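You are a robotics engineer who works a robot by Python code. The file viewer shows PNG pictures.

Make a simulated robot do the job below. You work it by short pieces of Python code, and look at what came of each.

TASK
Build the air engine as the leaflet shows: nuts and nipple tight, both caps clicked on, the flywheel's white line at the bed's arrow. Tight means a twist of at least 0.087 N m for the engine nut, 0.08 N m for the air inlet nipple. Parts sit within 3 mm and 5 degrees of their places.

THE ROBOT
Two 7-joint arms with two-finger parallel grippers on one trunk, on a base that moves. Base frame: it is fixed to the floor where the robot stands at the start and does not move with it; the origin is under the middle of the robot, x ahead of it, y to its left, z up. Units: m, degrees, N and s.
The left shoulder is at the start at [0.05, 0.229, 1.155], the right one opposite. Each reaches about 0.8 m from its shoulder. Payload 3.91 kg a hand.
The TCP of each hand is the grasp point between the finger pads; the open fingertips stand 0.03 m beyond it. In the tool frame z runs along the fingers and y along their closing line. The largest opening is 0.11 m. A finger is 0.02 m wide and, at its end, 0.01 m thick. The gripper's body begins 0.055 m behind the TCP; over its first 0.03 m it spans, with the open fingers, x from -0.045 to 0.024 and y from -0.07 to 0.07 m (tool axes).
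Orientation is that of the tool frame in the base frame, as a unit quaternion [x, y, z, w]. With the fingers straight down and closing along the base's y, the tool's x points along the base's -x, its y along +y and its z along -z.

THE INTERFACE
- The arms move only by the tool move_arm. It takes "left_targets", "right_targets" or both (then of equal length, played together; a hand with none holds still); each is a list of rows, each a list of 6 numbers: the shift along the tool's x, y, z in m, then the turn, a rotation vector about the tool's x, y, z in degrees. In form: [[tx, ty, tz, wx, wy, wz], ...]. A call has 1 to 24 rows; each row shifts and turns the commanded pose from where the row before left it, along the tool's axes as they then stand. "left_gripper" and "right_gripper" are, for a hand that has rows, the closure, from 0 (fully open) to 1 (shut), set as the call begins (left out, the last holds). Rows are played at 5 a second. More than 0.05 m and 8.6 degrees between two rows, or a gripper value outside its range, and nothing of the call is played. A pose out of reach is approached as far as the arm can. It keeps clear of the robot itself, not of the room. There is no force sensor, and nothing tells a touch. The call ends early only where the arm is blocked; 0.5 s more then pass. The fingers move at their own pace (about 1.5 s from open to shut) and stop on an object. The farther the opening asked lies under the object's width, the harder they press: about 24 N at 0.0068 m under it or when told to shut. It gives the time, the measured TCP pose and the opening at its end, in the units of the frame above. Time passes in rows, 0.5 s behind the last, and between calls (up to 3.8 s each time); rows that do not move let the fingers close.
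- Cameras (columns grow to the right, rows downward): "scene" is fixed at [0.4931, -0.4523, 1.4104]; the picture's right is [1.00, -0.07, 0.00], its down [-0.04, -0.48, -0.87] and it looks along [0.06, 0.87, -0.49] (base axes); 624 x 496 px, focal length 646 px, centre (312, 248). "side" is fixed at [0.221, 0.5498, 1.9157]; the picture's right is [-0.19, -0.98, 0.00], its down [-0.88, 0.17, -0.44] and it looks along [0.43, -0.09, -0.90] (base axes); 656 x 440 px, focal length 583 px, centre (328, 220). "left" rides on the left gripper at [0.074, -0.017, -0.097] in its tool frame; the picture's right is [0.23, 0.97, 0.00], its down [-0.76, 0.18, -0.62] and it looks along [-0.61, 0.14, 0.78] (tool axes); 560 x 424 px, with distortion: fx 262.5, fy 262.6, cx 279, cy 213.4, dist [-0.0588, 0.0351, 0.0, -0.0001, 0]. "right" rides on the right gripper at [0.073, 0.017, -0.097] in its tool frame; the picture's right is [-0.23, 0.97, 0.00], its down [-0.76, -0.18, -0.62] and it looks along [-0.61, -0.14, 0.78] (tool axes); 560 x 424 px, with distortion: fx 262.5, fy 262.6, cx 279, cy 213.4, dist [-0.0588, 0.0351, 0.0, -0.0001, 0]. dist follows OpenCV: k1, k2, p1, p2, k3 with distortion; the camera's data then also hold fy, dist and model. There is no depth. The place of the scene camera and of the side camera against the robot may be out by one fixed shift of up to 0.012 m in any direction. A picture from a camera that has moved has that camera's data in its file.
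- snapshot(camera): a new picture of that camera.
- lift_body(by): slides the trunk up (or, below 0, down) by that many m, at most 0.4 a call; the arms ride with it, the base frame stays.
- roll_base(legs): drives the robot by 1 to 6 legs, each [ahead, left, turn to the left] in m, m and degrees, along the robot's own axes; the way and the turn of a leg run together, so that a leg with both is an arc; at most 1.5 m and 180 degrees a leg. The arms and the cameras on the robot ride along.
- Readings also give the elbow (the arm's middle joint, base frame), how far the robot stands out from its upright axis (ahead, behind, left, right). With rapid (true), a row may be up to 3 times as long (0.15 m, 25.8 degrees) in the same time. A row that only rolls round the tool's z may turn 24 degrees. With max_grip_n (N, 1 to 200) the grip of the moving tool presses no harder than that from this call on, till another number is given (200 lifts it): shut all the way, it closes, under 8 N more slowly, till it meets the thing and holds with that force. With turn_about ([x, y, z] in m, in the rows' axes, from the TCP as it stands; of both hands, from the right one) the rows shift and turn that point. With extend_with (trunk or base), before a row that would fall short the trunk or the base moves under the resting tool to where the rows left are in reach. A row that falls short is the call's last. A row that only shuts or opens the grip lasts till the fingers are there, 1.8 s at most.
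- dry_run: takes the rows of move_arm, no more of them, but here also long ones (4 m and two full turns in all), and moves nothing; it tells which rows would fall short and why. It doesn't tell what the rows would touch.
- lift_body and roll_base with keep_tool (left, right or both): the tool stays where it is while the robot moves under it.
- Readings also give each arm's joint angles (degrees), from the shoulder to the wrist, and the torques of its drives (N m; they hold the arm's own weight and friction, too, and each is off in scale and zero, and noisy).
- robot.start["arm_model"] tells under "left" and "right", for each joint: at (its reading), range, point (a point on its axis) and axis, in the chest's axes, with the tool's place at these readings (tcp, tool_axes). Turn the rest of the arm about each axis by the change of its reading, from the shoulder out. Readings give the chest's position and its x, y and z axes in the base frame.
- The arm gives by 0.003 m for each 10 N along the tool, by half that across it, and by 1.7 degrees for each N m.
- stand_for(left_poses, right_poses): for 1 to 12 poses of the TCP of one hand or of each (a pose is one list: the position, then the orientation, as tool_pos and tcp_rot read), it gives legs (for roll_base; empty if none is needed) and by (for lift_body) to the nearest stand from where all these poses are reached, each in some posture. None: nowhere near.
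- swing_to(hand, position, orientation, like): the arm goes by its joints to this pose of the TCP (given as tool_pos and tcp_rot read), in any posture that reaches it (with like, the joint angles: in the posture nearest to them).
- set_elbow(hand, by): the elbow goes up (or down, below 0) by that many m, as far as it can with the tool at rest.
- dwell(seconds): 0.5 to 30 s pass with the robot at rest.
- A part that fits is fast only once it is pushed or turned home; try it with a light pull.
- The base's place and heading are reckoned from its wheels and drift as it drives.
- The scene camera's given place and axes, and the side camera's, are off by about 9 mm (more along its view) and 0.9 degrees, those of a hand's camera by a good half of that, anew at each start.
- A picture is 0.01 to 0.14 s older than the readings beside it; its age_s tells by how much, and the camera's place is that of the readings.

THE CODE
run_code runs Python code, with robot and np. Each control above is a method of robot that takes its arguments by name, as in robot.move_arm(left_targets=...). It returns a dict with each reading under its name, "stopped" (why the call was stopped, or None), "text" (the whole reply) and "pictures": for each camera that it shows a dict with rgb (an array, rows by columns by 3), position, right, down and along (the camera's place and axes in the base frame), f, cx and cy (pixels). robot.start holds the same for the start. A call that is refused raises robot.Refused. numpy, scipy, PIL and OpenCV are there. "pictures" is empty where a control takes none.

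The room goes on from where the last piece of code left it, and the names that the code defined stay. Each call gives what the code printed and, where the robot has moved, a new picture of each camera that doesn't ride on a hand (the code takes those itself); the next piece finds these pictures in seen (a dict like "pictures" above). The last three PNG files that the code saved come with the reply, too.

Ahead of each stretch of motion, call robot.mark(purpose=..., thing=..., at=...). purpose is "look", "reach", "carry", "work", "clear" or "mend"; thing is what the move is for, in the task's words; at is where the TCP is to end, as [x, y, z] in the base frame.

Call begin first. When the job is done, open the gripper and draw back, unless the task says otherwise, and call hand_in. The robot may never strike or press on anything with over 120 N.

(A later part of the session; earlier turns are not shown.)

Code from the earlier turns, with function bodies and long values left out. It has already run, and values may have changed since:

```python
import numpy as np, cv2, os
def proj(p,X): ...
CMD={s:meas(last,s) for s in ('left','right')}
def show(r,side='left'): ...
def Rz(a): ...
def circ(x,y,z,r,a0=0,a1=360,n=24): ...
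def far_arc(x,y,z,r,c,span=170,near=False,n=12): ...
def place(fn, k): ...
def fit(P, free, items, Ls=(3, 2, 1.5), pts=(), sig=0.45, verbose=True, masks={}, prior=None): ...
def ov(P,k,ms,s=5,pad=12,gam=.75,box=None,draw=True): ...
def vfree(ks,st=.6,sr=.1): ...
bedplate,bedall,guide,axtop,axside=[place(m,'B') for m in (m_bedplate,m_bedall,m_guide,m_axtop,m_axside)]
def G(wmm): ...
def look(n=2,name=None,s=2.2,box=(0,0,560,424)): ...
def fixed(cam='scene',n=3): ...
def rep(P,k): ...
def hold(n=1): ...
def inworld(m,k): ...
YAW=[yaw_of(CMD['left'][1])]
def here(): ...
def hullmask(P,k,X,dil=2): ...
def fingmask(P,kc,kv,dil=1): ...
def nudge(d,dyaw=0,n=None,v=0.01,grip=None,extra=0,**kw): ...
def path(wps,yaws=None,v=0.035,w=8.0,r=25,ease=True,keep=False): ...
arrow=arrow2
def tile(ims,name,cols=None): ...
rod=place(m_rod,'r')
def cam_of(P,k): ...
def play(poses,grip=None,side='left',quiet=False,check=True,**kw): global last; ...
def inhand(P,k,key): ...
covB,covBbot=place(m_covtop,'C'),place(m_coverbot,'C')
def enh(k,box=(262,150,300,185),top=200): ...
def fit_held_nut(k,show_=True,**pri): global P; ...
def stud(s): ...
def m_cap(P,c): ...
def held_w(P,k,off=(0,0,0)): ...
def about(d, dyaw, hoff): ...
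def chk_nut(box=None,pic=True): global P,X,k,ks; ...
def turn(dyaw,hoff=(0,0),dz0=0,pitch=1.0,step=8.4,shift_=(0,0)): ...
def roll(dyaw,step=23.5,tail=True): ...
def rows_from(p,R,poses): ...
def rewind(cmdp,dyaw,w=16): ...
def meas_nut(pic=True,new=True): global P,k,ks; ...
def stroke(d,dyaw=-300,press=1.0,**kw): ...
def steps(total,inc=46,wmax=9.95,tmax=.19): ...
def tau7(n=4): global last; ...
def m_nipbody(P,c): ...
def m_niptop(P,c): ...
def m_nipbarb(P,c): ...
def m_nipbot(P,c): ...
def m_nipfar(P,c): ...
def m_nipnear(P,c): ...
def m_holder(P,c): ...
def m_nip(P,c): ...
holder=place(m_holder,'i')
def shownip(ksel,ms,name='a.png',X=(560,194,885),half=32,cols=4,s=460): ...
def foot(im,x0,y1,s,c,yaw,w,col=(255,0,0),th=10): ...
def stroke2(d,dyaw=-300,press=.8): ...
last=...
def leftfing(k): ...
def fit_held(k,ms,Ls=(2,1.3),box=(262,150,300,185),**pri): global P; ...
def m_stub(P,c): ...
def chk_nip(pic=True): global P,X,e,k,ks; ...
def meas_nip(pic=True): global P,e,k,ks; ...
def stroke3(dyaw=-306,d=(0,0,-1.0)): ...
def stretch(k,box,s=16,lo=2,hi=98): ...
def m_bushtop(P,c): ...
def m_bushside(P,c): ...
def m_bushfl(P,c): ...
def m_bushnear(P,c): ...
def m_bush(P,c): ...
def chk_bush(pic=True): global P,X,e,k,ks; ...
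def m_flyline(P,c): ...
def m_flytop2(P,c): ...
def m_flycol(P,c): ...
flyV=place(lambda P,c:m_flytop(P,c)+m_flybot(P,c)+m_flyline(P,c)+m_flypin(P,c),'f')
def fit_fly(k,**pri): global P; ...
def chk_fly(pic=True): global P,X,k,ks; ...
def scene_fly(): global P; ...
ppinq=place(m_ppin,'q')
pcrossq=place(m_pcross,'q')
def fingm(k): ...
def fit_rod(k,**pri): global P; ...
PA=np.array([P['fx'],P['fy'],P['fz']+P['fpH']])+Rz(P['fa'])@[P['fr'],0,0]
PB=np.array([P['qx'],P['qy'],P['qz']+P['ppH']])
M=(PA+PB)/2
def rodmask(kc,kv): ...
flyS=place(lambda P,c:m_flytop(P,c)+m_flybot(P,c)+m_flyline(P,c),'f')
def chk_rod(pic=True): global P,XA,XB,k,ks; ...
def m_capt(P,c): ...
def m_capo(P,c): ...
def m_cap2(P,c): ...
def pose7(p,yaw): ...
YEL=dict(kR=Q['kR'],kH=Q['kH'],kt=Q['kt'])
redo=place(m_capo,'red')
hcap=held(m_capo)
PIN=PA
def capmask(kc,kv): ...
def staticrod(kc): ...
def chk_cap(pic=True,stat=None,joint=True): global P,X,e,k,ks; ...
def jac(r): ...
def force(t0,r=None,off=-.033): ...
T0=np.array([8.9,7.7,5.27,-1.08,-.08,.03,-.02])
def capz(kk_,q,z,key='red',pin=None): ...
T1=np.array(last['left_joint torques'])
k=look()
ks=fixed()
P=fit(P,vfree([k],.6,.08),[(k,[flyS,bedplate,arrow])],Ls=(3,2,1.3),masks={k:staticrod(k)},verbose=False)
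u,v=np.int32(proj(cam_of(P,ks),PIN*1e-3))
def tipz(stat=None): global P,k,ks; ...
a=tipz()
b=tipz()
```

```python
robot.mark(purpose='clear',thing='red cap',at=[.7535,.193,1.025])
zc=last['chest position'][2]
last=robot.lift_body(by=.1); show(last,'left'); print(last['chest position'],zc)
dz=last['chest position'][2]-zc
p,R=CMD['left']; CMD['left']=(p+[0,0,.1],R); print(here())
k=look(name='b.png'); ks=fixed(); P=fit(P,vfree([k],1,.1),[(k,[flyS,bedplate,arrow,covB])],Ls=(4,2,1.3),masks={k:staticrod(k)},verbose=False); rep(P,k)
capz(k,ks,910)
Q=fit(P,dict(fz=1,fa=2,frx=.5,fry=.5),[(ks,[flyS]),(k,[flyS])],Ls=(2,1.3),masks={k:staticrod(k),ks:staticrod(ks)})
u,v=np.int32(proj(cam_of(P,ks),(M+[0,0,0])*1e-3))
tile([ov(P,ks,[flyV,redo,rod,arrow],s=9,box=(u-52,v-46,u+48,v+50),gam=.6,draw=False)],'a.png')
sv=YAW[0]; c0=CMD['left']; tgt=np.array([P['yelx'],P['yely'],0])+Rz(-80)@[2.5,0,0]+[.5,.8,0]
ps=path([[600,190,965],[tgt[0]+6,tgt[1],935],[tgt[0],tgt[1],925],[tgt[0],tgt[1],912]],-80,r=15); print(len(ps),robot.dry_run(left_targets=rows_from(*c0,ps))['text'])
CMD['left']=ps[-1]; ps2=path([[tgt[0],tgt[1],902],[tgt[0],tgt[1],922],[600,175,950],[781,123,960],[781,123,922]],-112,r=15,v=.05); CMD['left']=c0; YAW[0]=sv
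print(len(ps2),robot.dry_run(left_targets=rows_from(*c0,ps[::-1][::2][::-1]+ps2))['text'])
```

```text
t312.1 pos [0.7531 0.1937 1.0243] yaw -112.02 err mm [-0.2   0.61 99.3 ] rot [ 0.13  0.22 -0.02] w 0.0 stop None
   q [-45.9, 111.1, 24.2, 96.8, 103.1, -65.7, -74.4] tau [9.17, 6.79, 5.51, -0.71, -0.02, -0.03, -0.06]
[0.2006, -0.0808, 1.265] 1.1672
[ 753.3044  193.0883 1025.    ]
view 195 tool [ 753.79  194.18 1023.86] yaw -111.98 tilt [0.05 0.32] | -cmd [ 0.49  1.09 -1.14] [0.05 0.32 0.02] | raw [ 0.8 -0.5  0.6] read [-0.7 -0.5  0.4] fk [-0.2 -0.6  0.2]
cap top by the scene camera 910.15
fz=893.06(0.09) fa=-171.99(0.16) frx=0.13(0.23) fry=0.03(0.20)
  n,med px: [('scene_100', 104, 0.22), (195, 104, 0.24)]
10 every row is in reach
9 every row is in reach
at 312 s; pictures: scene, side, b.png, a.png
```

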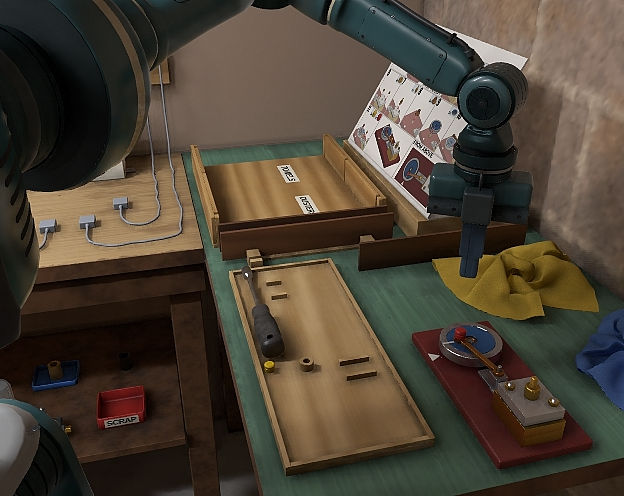

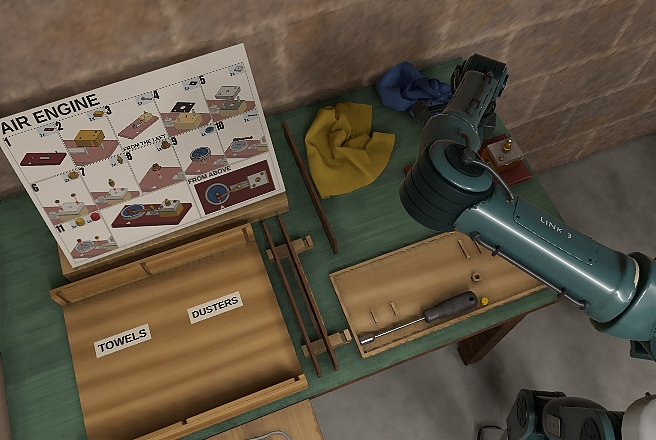

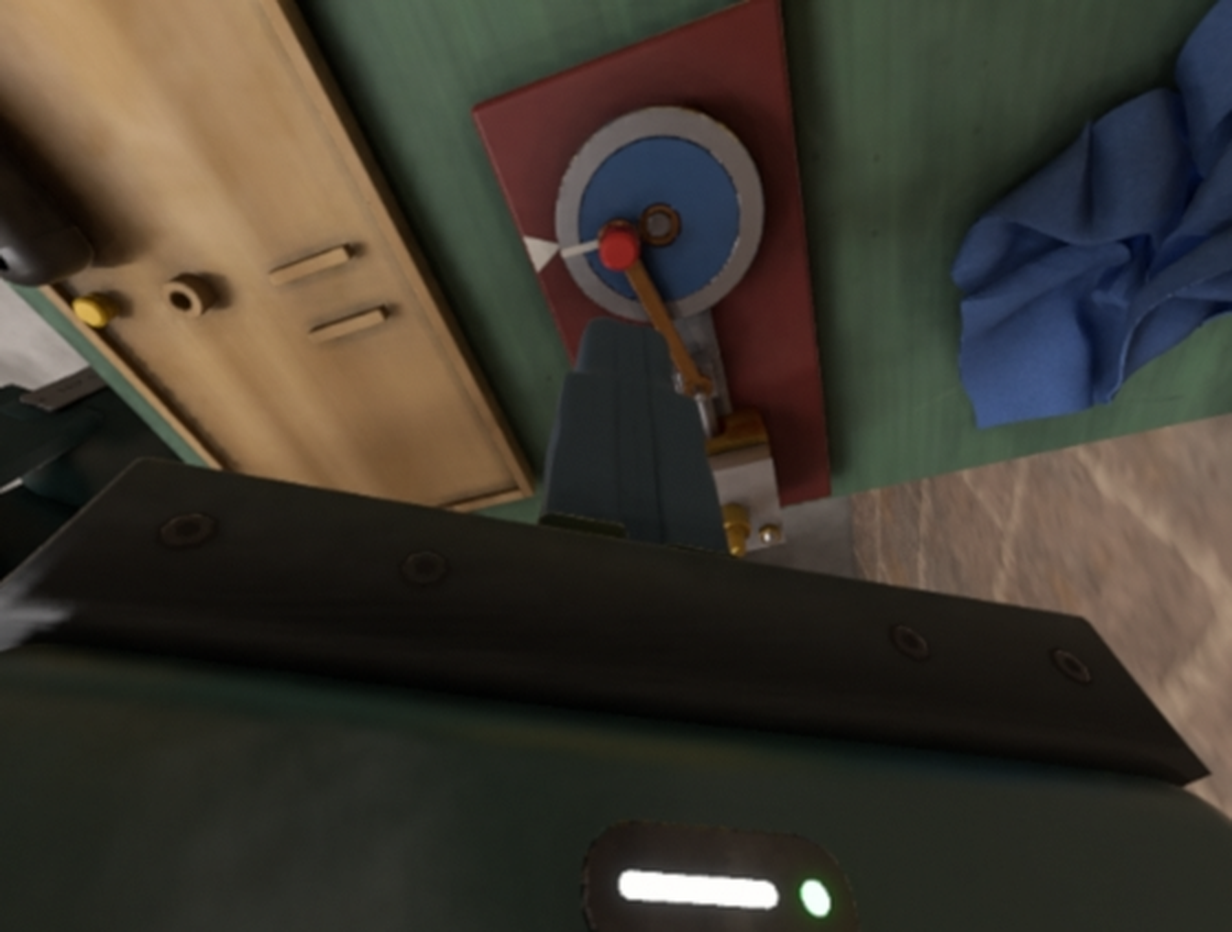

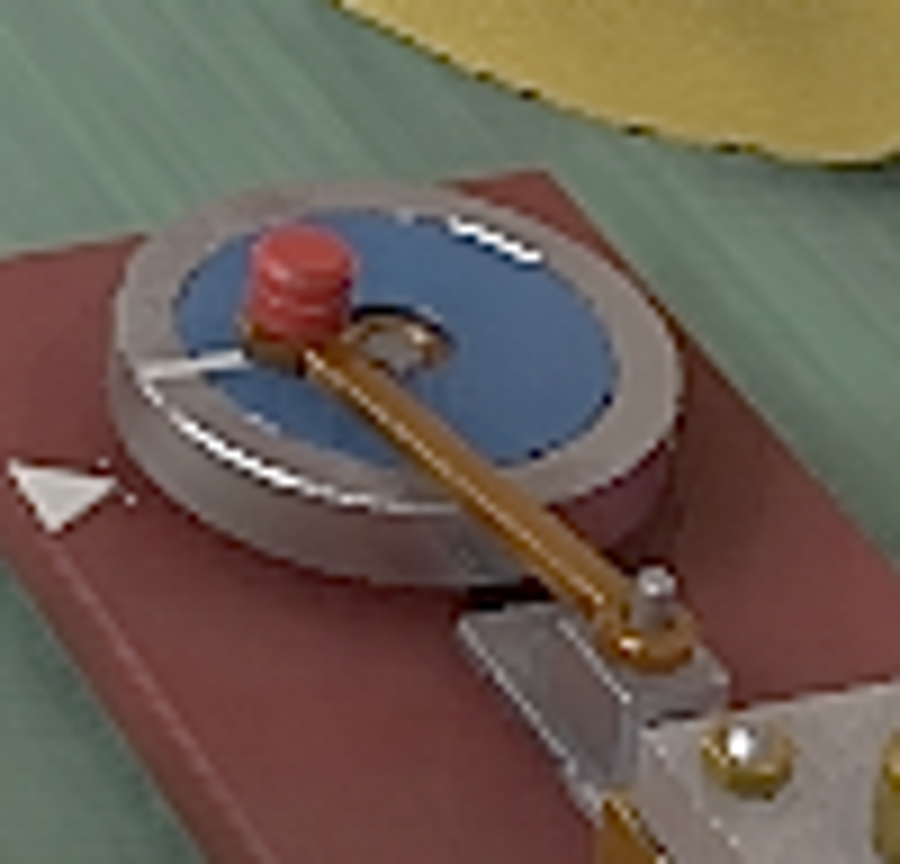

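```python
robot.mark(purpose='reach',thing='yellow cap',at=[.5076,.1876,.9033])
P.update(YEL); yelo=place(m_capo,'yel')
tgt=np.array([P['yelx'],P['yely'],0])+Rz(-80)@[2.5,0,0]+[.5,.8,0]
play(path([[600,188,968],[tgt[0]+8,tgt[1],940],[tgt[0],tgt[1],928],[tgt[0],tgt[1],912]],-80,r=15),grip=G(20))
k=look(name='b.png'); ks=fixed()
P=fit(P,vfree([k],1,.1),[(k,[yelo,holder])],Ls=(4,2,1.3)); rep(P,k); inhand(P,k,'yel')
u,v=np.int32(proj(cam_of(P,ks),np.array([507,190,880])*1e-3))
tile([ov(P,k,[yelo,holder],s=5.5,box=(220,70,400,230)),ov(P,ks,[yelo,holder],s=10,box=(u-35,v-50,u+55,v+38))],'a.png')
```

```text
t314.6 pos [0.5091 0.1894 0.9106] yaw -80.02 err mm [ 0.97  0.97 -1.4 ] rot [ 0.09 -0.07 -0.02] w 0.0201 stop None
   q [-52.9, 52.3, 23.3, 138.8, 49.0, -85.4, -32.8] tau [0.38, 5.36, 3.45, 3.95, 0.04, 0.01, -0.04]
v196_0=0.29(0.28) v196_1=0.42(0.31) v196_2=1.30(0.61) v196_3=-0.03(0.10) v196_4=-0.01(0.10) v196_5=0.06(0.09)
  n,med px: [(196, 36, 0.19)]
view 196 tool [508.65 188.65 910.24] yaw -80.00 tilt [ 0.11 -0.15] | -cmd [ 0.51  0.22 -1.76] [ 0.11 -0.15  0.  ] | raw [-1.9  1.2  1.1] read [0.5 0.8 0.4] fk [-0.4  1.3  0.8]
yel in hand [ -1.63  -1.28 -34.13] angle 80.0
at 315 s; pictures: scene, side, b.png, a.png
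```

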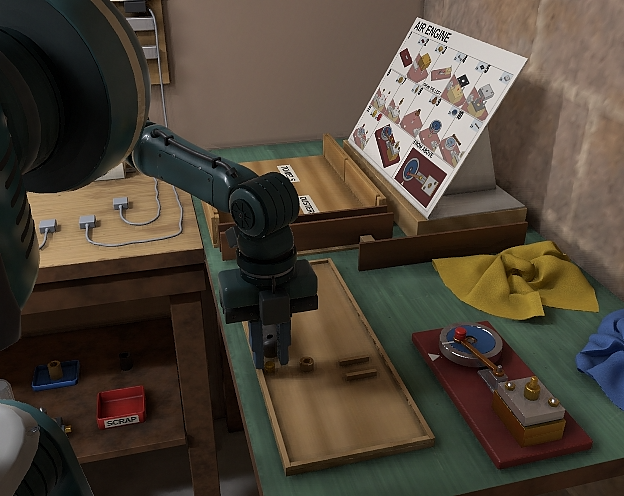

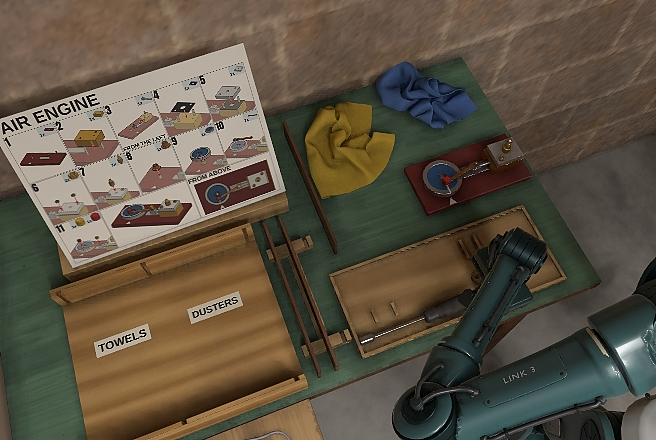

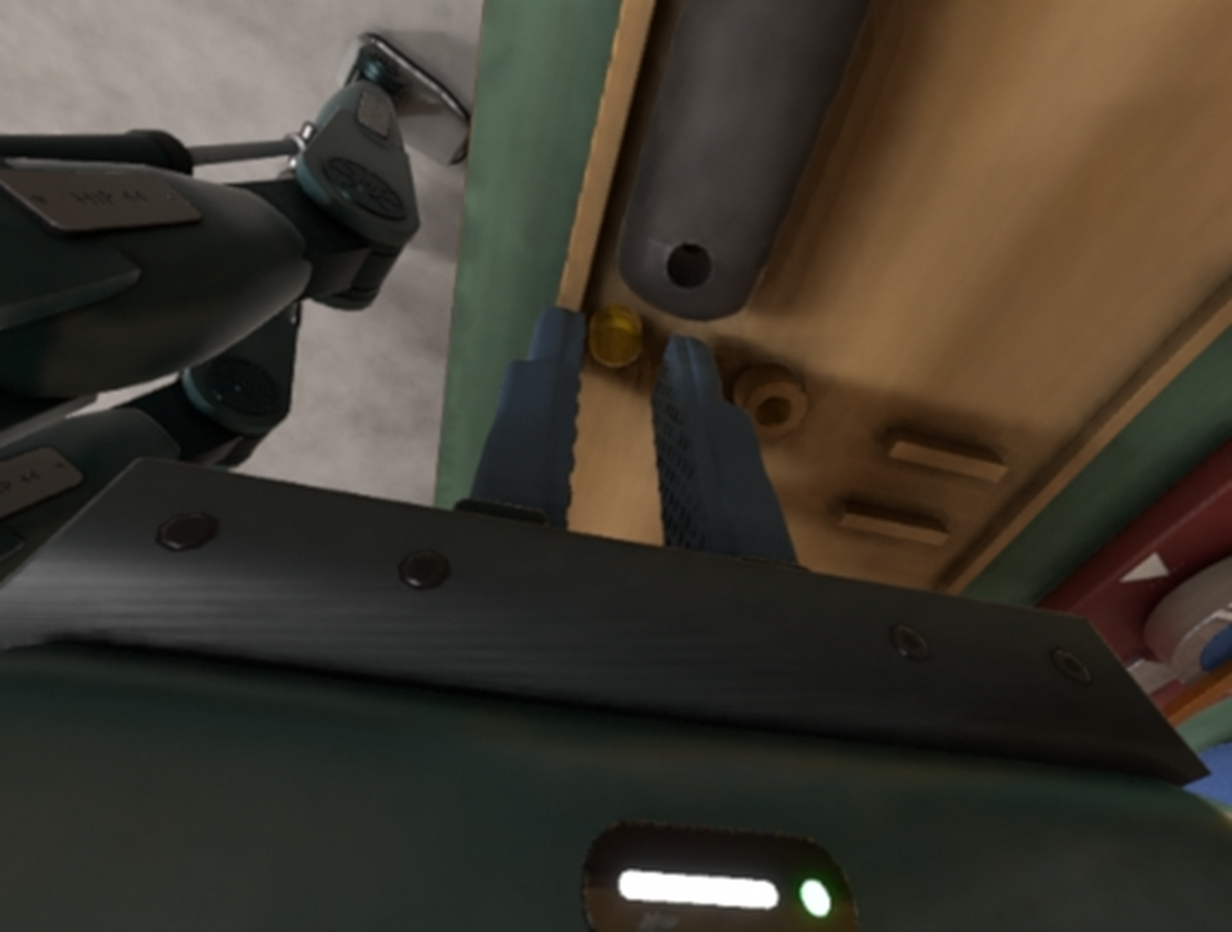

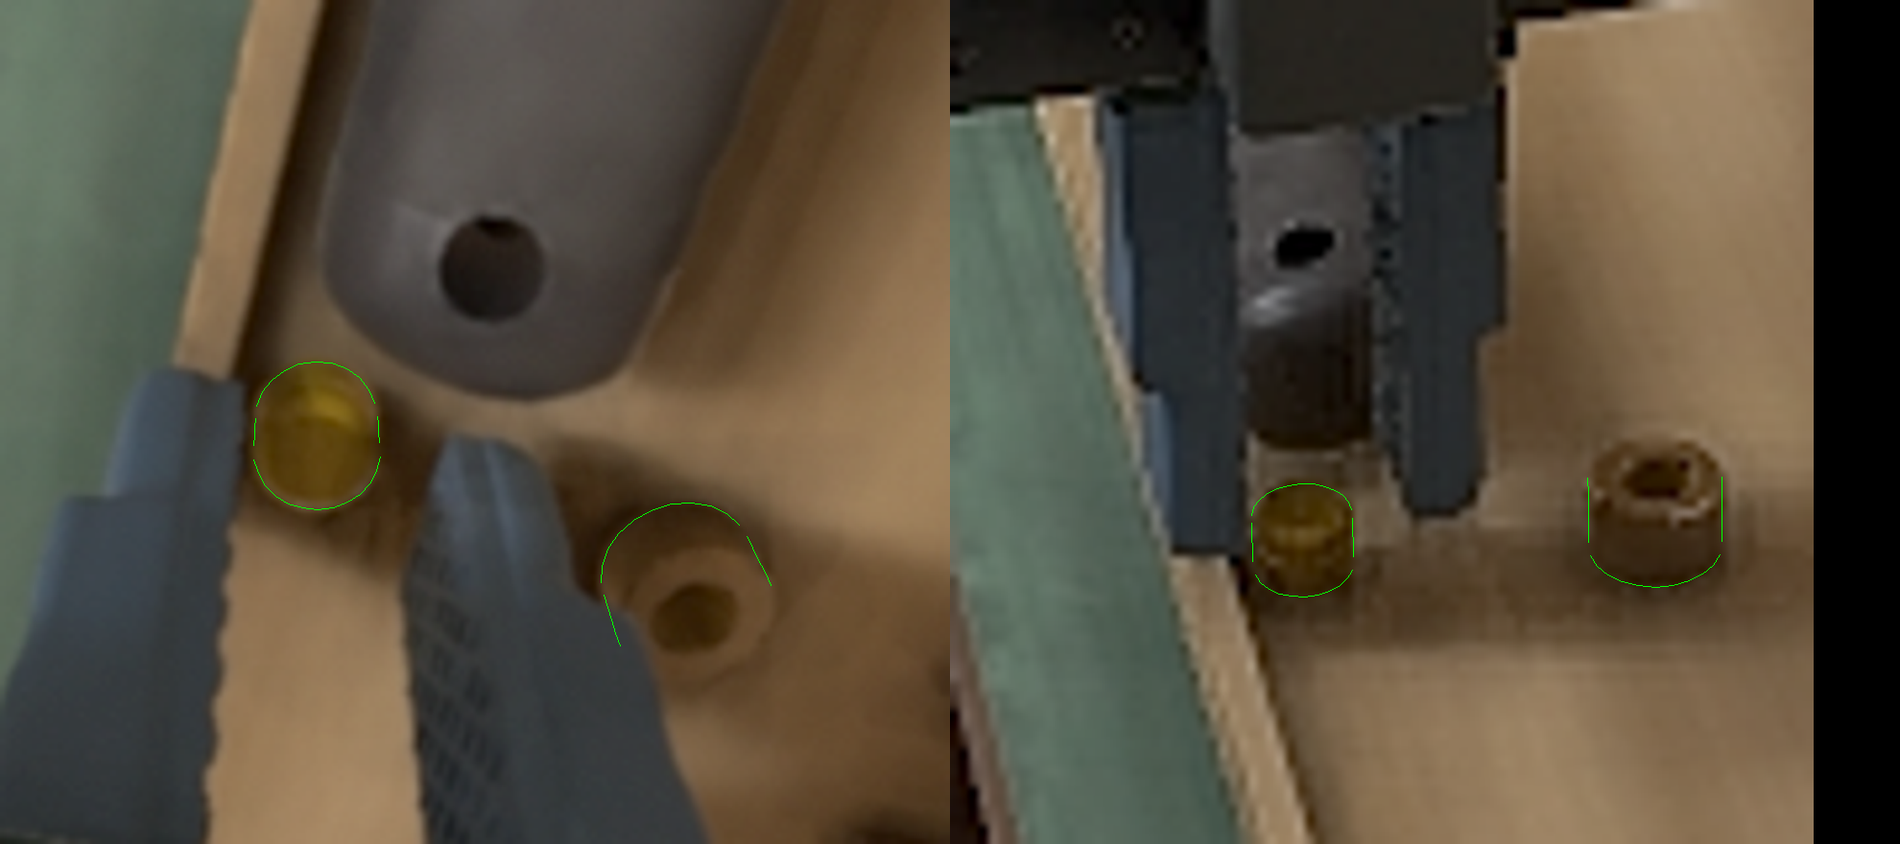

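```python
T2=np.array(last['left_joint torques'])
nudge([-.8,-.3,-7.6],n=2); force(T2,off=-.03)
k=look(); ks=fixed()
P=fit(P,vfree([k],1,.1),[(k,[yelo,holder])],Ls=(4,2,1.3)); rep(P,k); d=inhand(P,k,'yel'); k0=k
u,v=np.int32(proj(cam_of(P,ks),np.array([507,190,875])*1e-3))
tile([ov(P,enh(k),[yelo,holder],s=8,box=(230,100,340,210)),ov(P,ks,[yelo,holder],s=18,box=(u-25,v-27,u+25,v+22))],'a.png')
```

```text
t315.4 pos [0.5061 0.1898 0.9054] yaw -80.02 err mm [-1.23  1.67  1.  ] rot [ 0.09 -0.07 -0.02] w 0.0201 stop None
   q [-52.8, 52.1, 22.0, 138.1, 48.1, -84.4, -32.9] tau [-0.11, 4.48, 3.22, 3.74, -0.18, 0.13, -0.06]
force on the world [ 0.8  0.1 -2.6] resid [-0.42 -0.8  -0.06  0.36 -0.08  0.01 -0.02]
v197_0=1.59(0.26) v197_1=0.08(0.29) v197_2=1.73(0.52) v197_3=-0.02(0.10) v197_4=0.04(0.10) v197_5=0.05(0.09)
  n,med px: [(197, 42, 0.3)]
view 197 tool [507.39 188.4  903.74] yaw -79.98 tilt [ 0.1  -0.13] | -cmd [ 0.05  0.27 -0.66] [ 0.1  -0.13  0.02] | raw [-2.7 -0.5  0.9] read [-1.3  1.4  1.7] fk [-0.6  1.3  0.9]
yel in hand [ -1.66   0.04 -27.63] angle 80.0
at 315 s; pictures: scene, side, a.png
```

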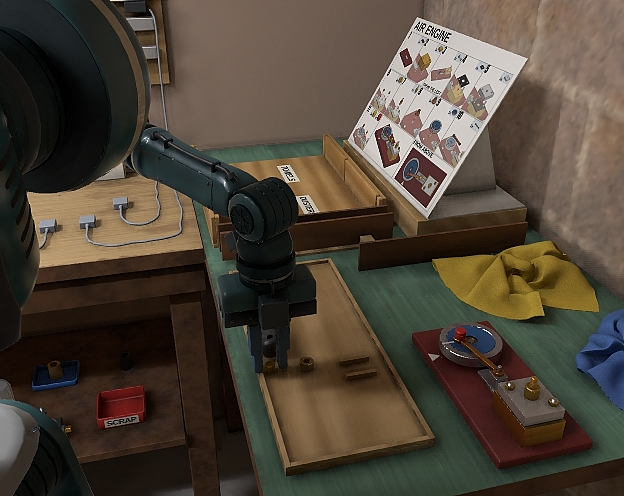

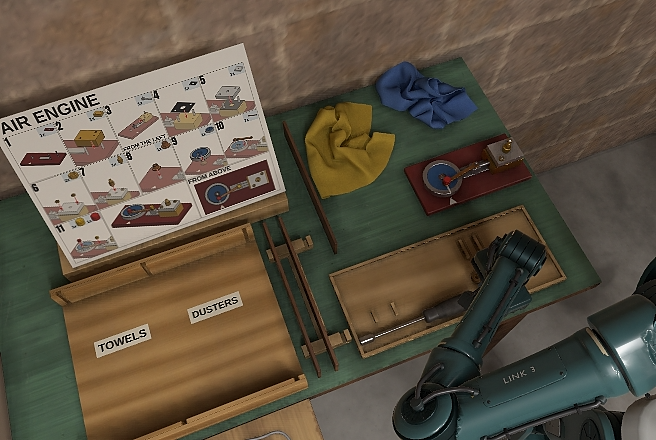

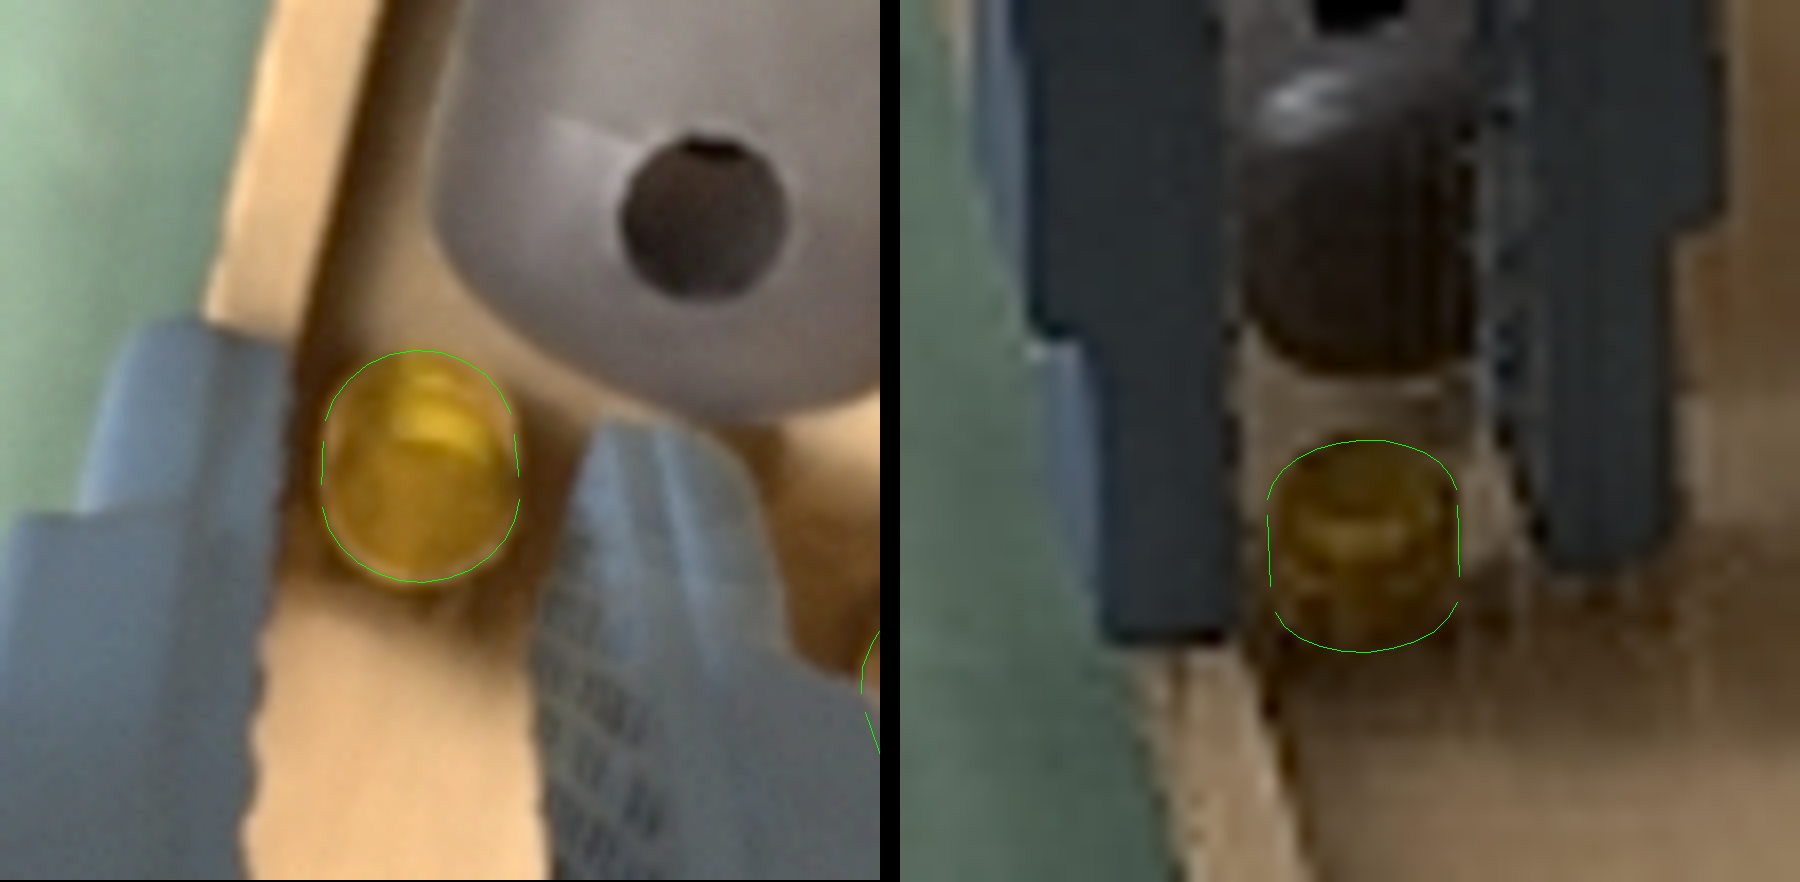

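```python
nudge([0,0,-1.2],n=1); force(T2,off=-.03)
play(hold(1),grip=1.0); force(T2,off=-.03)
k=look(); ks=fixed()
P=fit(P,vfree([k],1,.1),[(k,[yelo,holder])],Ls=(3,2,1.3),masks={k:leftfing(k)}); rep(P,k); d=inhand(P,k,'yel')
P.update(hx=d[0],hy=0,hz=d[2],ha=0,hrx=0,hry=0)
e=fit_held(k,[hcap],hx=1,hy=.2,hz=.3,hrx=.5,hry=1)
tile([ov(P,('f',e),[hcap],s=12,box=(245,125,320,200)),ov(P,ks,[yelo,holder],s=18,box=(u-25,v-27,u+25,v+22),gam=.55)],'a.png')
```

```text
t315.8 pos [0.5062 0.1883 0.9037] yaw -80.02 err mm [-1.13  0.17  0.5 ] rot [ 0.09 -0.07 -0.02] w 0.0201 stop None
   q [-52.8, 52.1, 21.8, 138.0, 47.9, -84.3, -32.9] tau [0.53, 4.69, 3.18, 3.89, -0.12, 0.1, 0.0]
force on the world [ 0.6 -0.  -1.5] resid [ 0.13 -0.63 -0.21  0.26 -0.06 -0.01  0.04]
t316.4 pos [0.5062 0.1883 0.9037] yaw -80.02 err mm [-1.13  0.17  0.5 ] rot [ 0.09 -0.07 -0.02] w 0.0119 stop None
   q [-52.8, 52.1, 21.8, 138.0, 47.9, -84.3, -32.9] tau [-0.38, 4.67, 3.6, 3.76, -0.07, 0.02, 0.0]
force on the world [ 0.2  0.3 -1.2] resid [-0.64 -0.66  0.23  0.15 -0.02  0.02  0.04]
v199_0=0.45(0.36) v199_1=0.10(0.32) v199_2=0.60(0.79) v199_3=-0.01(0.10) v199_4=-0.00(0.10) v199_5=0.05(0.09)
  n,med px: [(199, 20, 0.25)]
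view 199 tool [507.13 188.74 903.64] yaw -80.02 tilt [ 0.07 -0.1 ] | -cmd [-0.2   0.61  0.44] [ 0.07 -0.1  -0.02] | raw [-0.3  1.   0.7] read [-0.9 -0.4  0.1] fk [-0.6  1.2  0. ]
yel in hand [ -1.29   0.24 -27.53] angle 80.0
hx=-1.05(0.20) hy=0.23(0.11) hz=-27.34(0.28) hrx=0.08(0.49) hry=0.20(0.98)
  n,med px: [(('f', 200), 19, 0.26)]
at 316 s; pictures: scene, side, a.png
```

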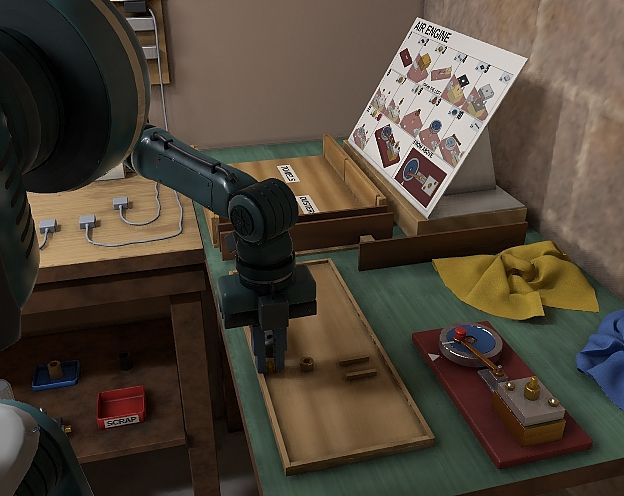

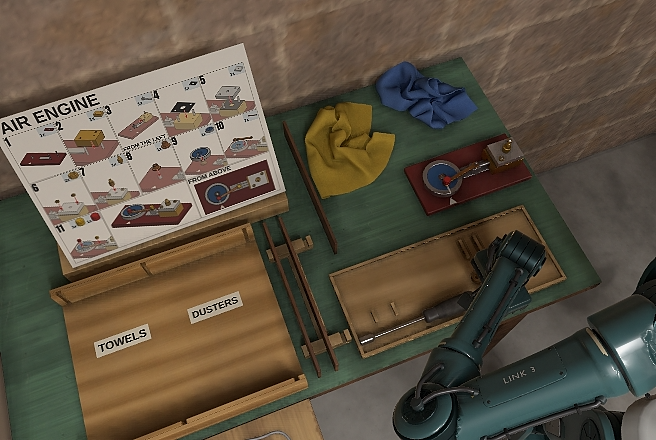

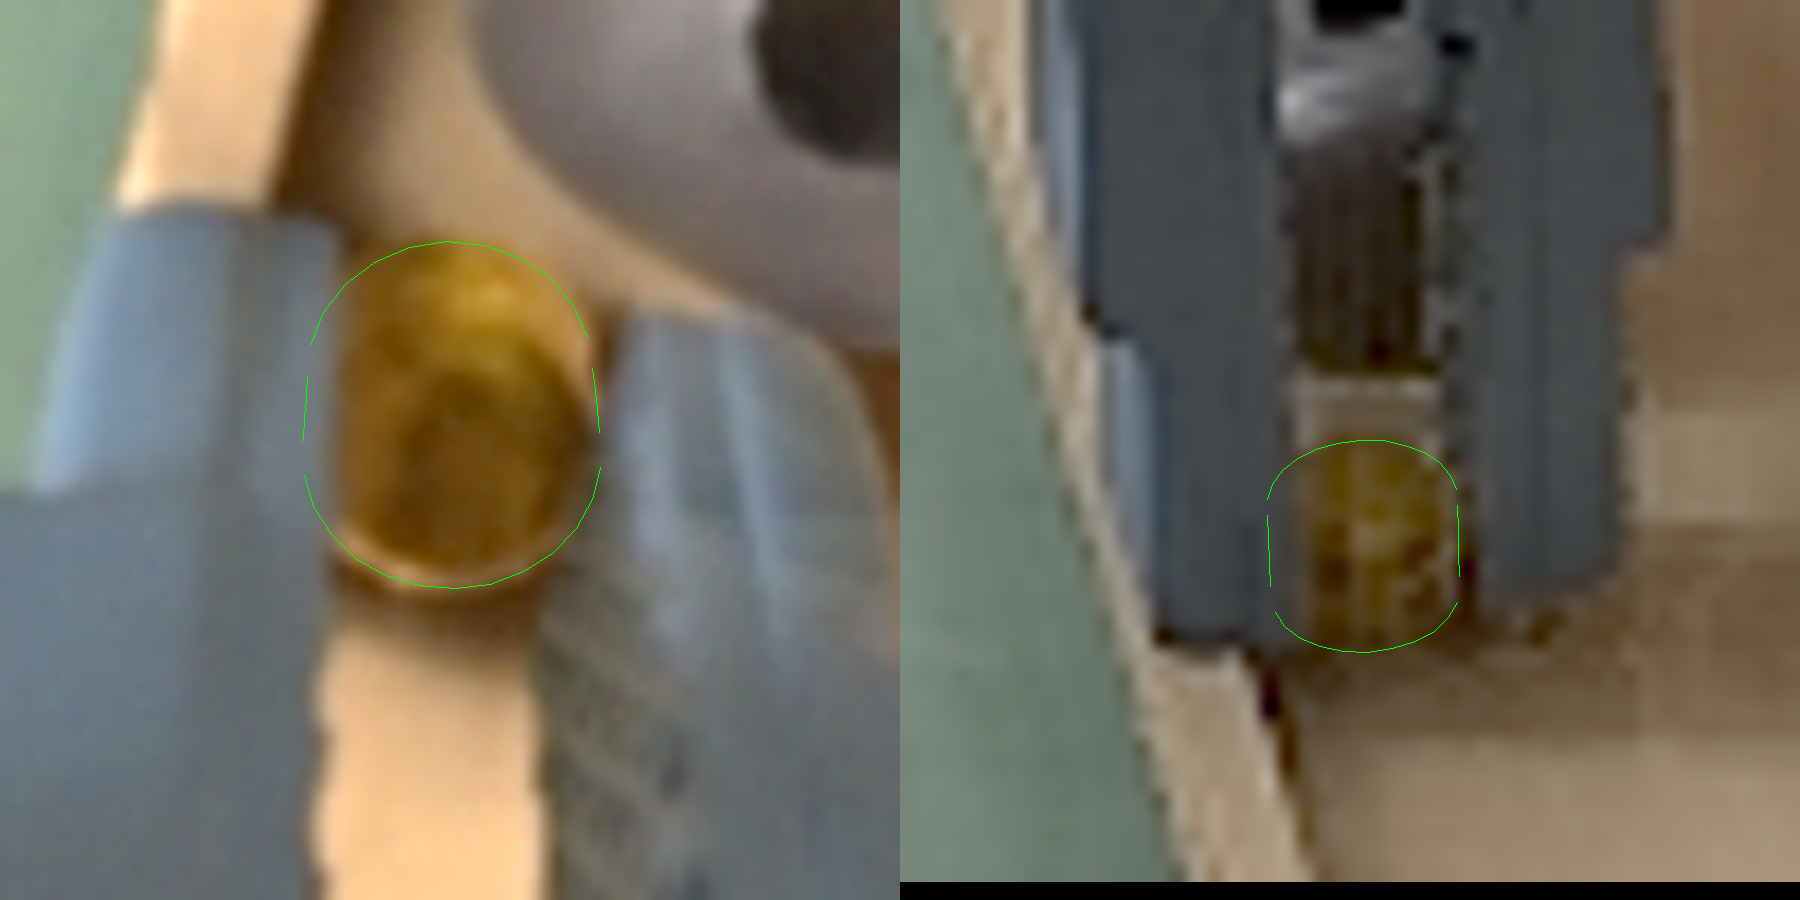

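```python
robot.mark(purpose='carry',thing='yellow cap',at=[.7811,.1232,.936])
nudge([.5,-.8,16],n=3)
k=look(); ks=fixed()
e=fit_held(k,[hcap],hx=1,hy=.2,hz=.3,hrx=.5,hry=1)
u,v=np.int32(proj(cam_of(P,ks),np.array([507,190,885])*1e-3))
tile([ov(P,('f',e),[hcap],s=12,box=(245,125,320,200)),ov(P,ks,[inworld(hcap,k)],s=18,box=(u-25,v-27,u+25,v+22),gam=.55)],'a.png')
```

```text
t317.4 pos [0.5073 0.1865 0.9199] yaw -80.02 err mm [-0.53 -0.83  0.7 ] rot [ 0.09 -0.07 -0.02] w 0.0118 stop None
   q [-53.1, 52.5, 24.7, 139.9, 50.1, -86.6, -32.4] tau [-0.52, 4.41, 3.55, 3.65, -0.03, 0.07, -0.06]
hx=-1.48(0.20) hy=0.15(0.12) hz=-27.47(0.28) hrx=-0.02(0.49) hry=-0.05(0.98)
  n,med px: [(('f', 202), 20, 0.21)]
at 317 s; pictures: scene, side, a.png
```

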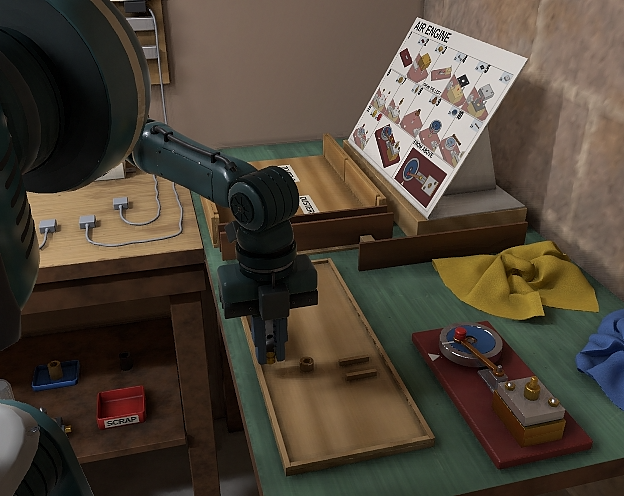

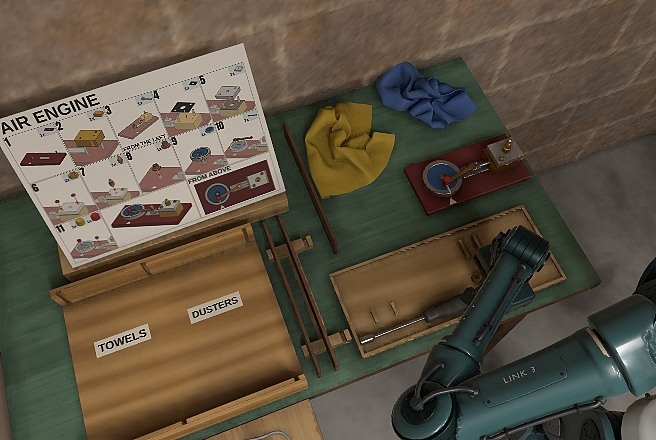

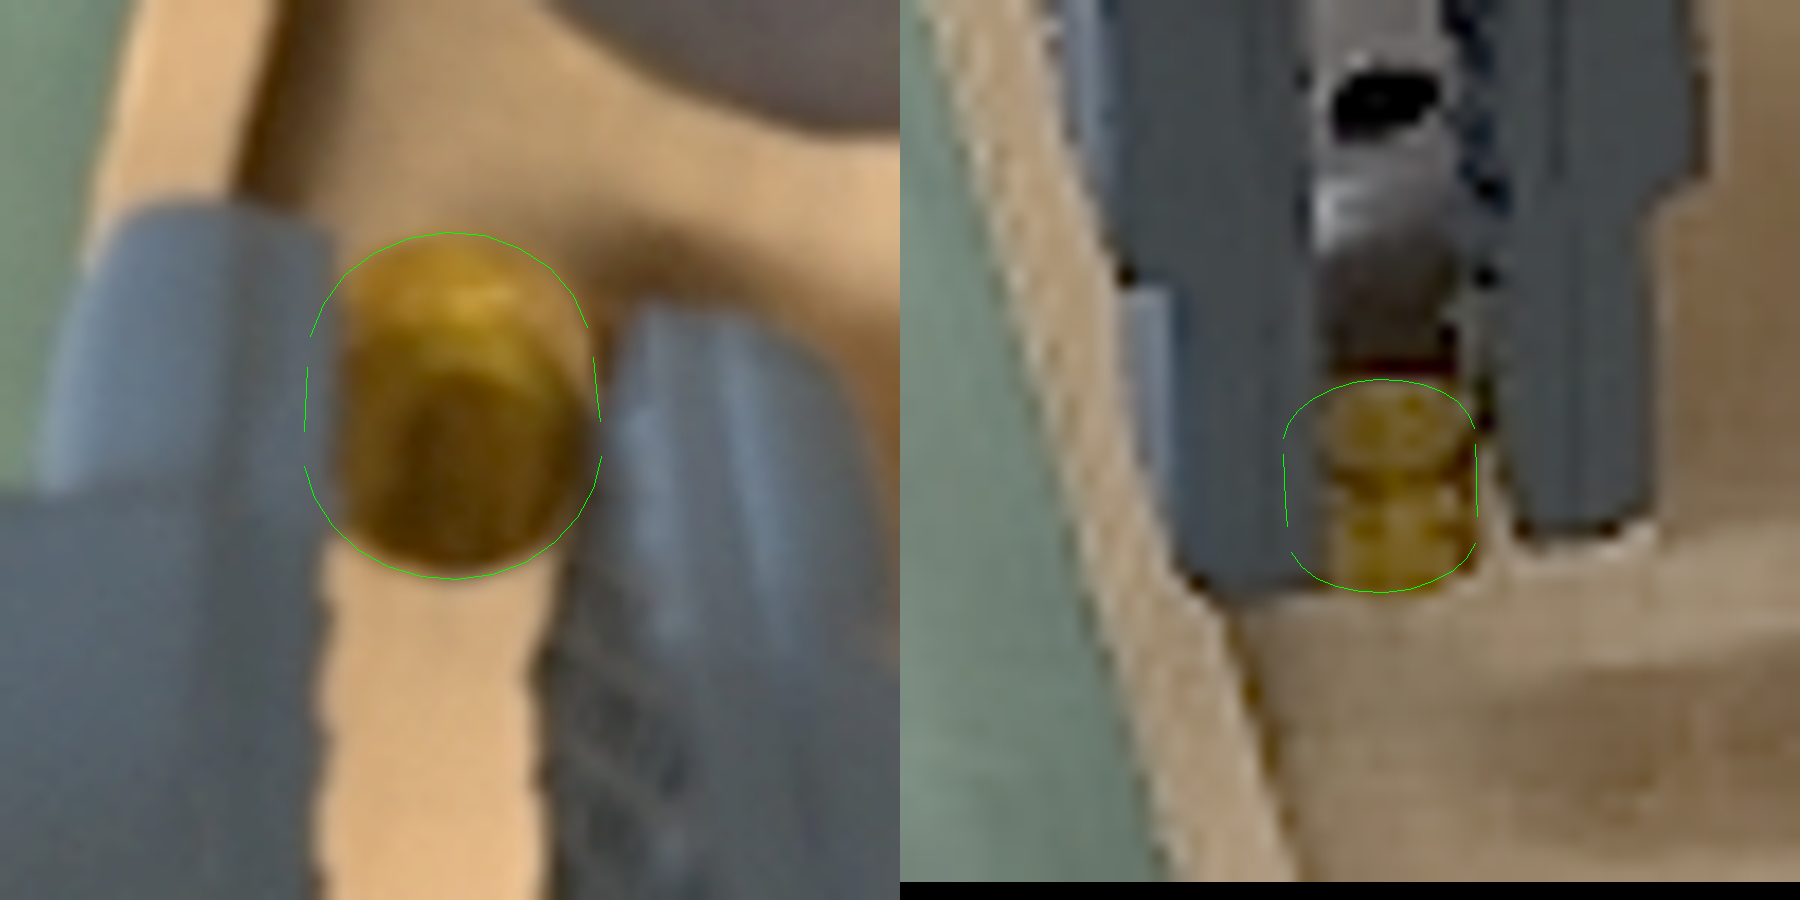

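```python
P['fa']=-172.0
Q=fit(P,dict(qx=.5,qy=.5),[('scene_100',[ppinq,pcrossq]),(195,[ppinq])],Ls=(2,1.3))
PIN=PB.copy()
yw=-116; h=np.array([P['hx'],P['hy'],0]); tgt=PB-Rz(yw)@h+[-.5,0,0]; tgt[2]=946.5
p=here()
play(path([[p[0]+6,p[1]-2,930],[600,168,955],[tgt[0],tgt[1],966],tgt],yw,r=18))
def redmask(kc): return hullmask(P,kc,np.r_[circ(PA[0],PA[1],910.5,8),circ(PA[0],PA[1],898,8)],1)
_staticrod=staticrod
def staticrod(kc): return _staticrod(kc)|redmask(kc)
statY=[flyS,bedplate,arrow,covB,guide]
chk_cap(stat=statY)
```

```text
qx=780.66(0.19) qy=123.01(0.25)
  n,med px: [('scene_100', 33, 0.21)]
t320.0 pos [0.7811 0.1232 0.9477] yaw -115.83 err mm [1.25 1.27 1.2 ] rot [0.26 0.02 0.17] w 0.0118 stop None
   q [33.5, 51.1, -29.3, 87.2, 57.4, -98.2, -78.8] tau [9.9, 7.12, 5.28, 3.37, -0.11, 0.08, 0.03]
view 203 tool [781.1  123.95 946.74] yaw -115.90 tilt [0.26 0.07] | -cmd [1.25 2.03 0.24] [0.26 0.07 0.1 ] | raw [-0.9 -0.5  0.6] read [ 0.  -0.8  1. ] fk [-0.5 -1.8  0.2]
hx=-1.20(0.14) hy=0.01(0.12) hz=-27.49(0.19) hrx=-0.08(0.40) hry=0.16(0.78)
  n,med px: [(('f', 204), 20, 0.52), ('scene_105', 14, 0.26)]
cap mouth - pin top [0.45 2.04 4.7 ]  above rod 12.6
at 320 s; pictures: scene, side, a.png
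```

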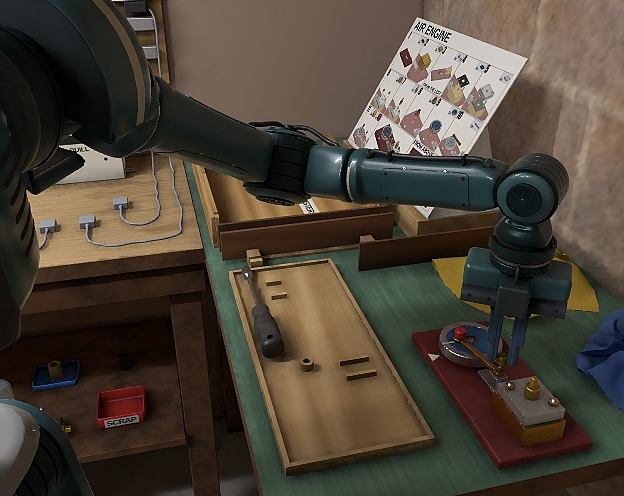

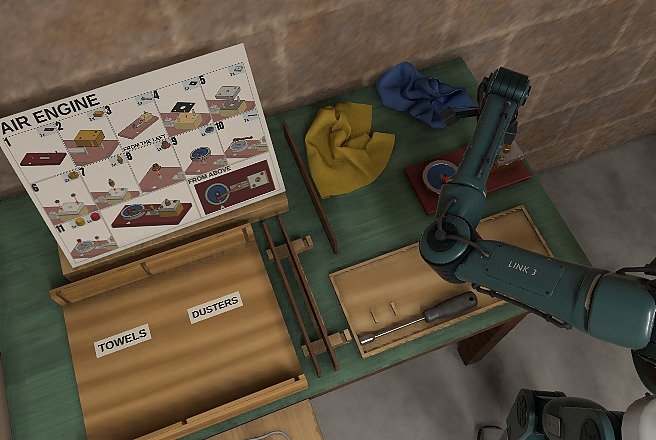

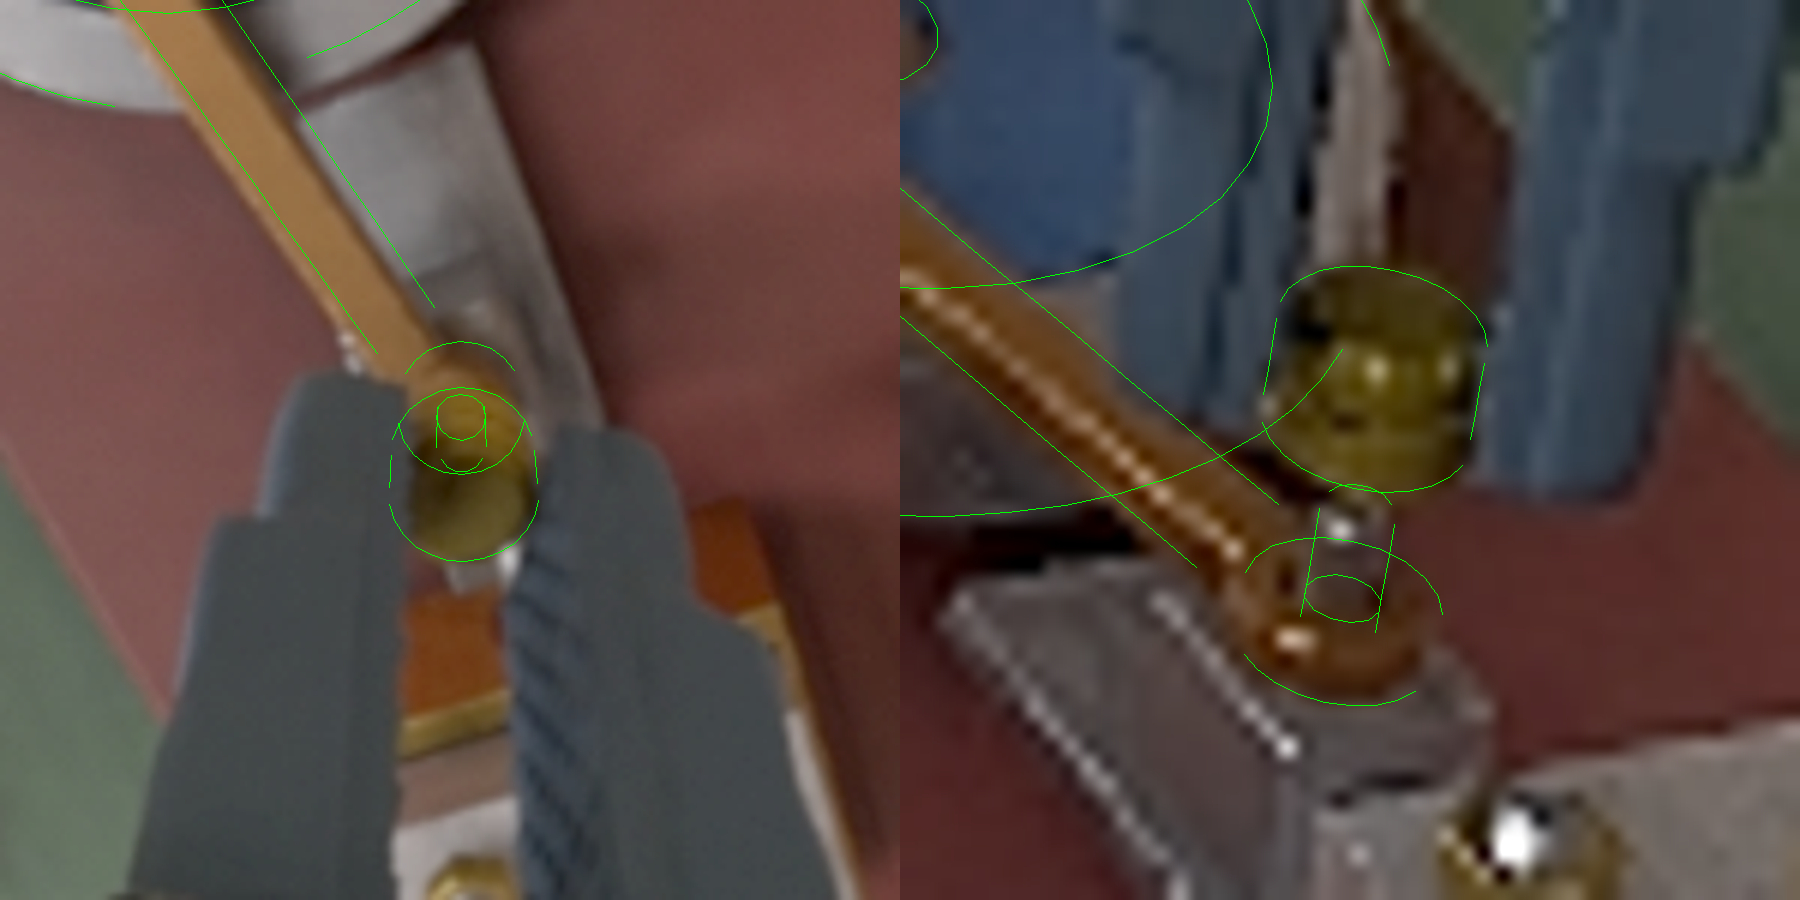

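```python
import inspect
print(here(), CMD['left'], PIN, YAW)
```

```text
[779.8497 121.9289 946.5   ] (array([0.7798, 0.1219, 0.9465]), array([[ 0.4384,  0.8988,  0.    ],
       [ 0.8988, -0.4384,  0.    ],
       [ 0.    ,  0.    , -1.    ]])) [781.1358 123.1932 905.704 ] [-116]
at 320 s; pictures: none, as the robot has not moved
```

```python
robot.mark(purpose='carry',thing='yellow cap',at=[0.7793,0.1205,0.9375])
nudge((-0.6,-1.4,-3.3),n=2,extra=1)
chk_cap(stat=statY)
```

```text
t320.7 pos [0.7787 0.1209 0.9431] yaw -115.73 err mm [-0.55  0.37 -0.1 ] rot [0.26 0.02 0.27] w 0.0118 stop None
   q [33.0, 51.0, -29.4, 87.4, 57.3, -97.8, -78.5] tau [9.84, 6.87, 4.97, 3.69, -0.14, 0.08, 0.04]
view 205 tool [779.24 122.51 942.86] yaw -115.80 tilt [0.3  0.13] | -cmd [-0.01  1.98 -0.34] [0.3  0.13 0.2 ] | raw [ 0.8 -1.3 -0.3] read [-0.5 -1.6  0.2] fk [-0.7 -1.6  0.4]
hx=-1.21(0.13) hy=-0.12(0.11) hz=-27.37(0.19) hrx=-0.14(0.39) hry=0.40(0.78)
  n,med px: [(('f', 206), 19, 0.29), ('scene_106', 15, 0.22)]
cap mouth - pin top [-1.55  0.72  0.94]  above rod 8.84
at 321 s; pictures: scene, side, a.png
```

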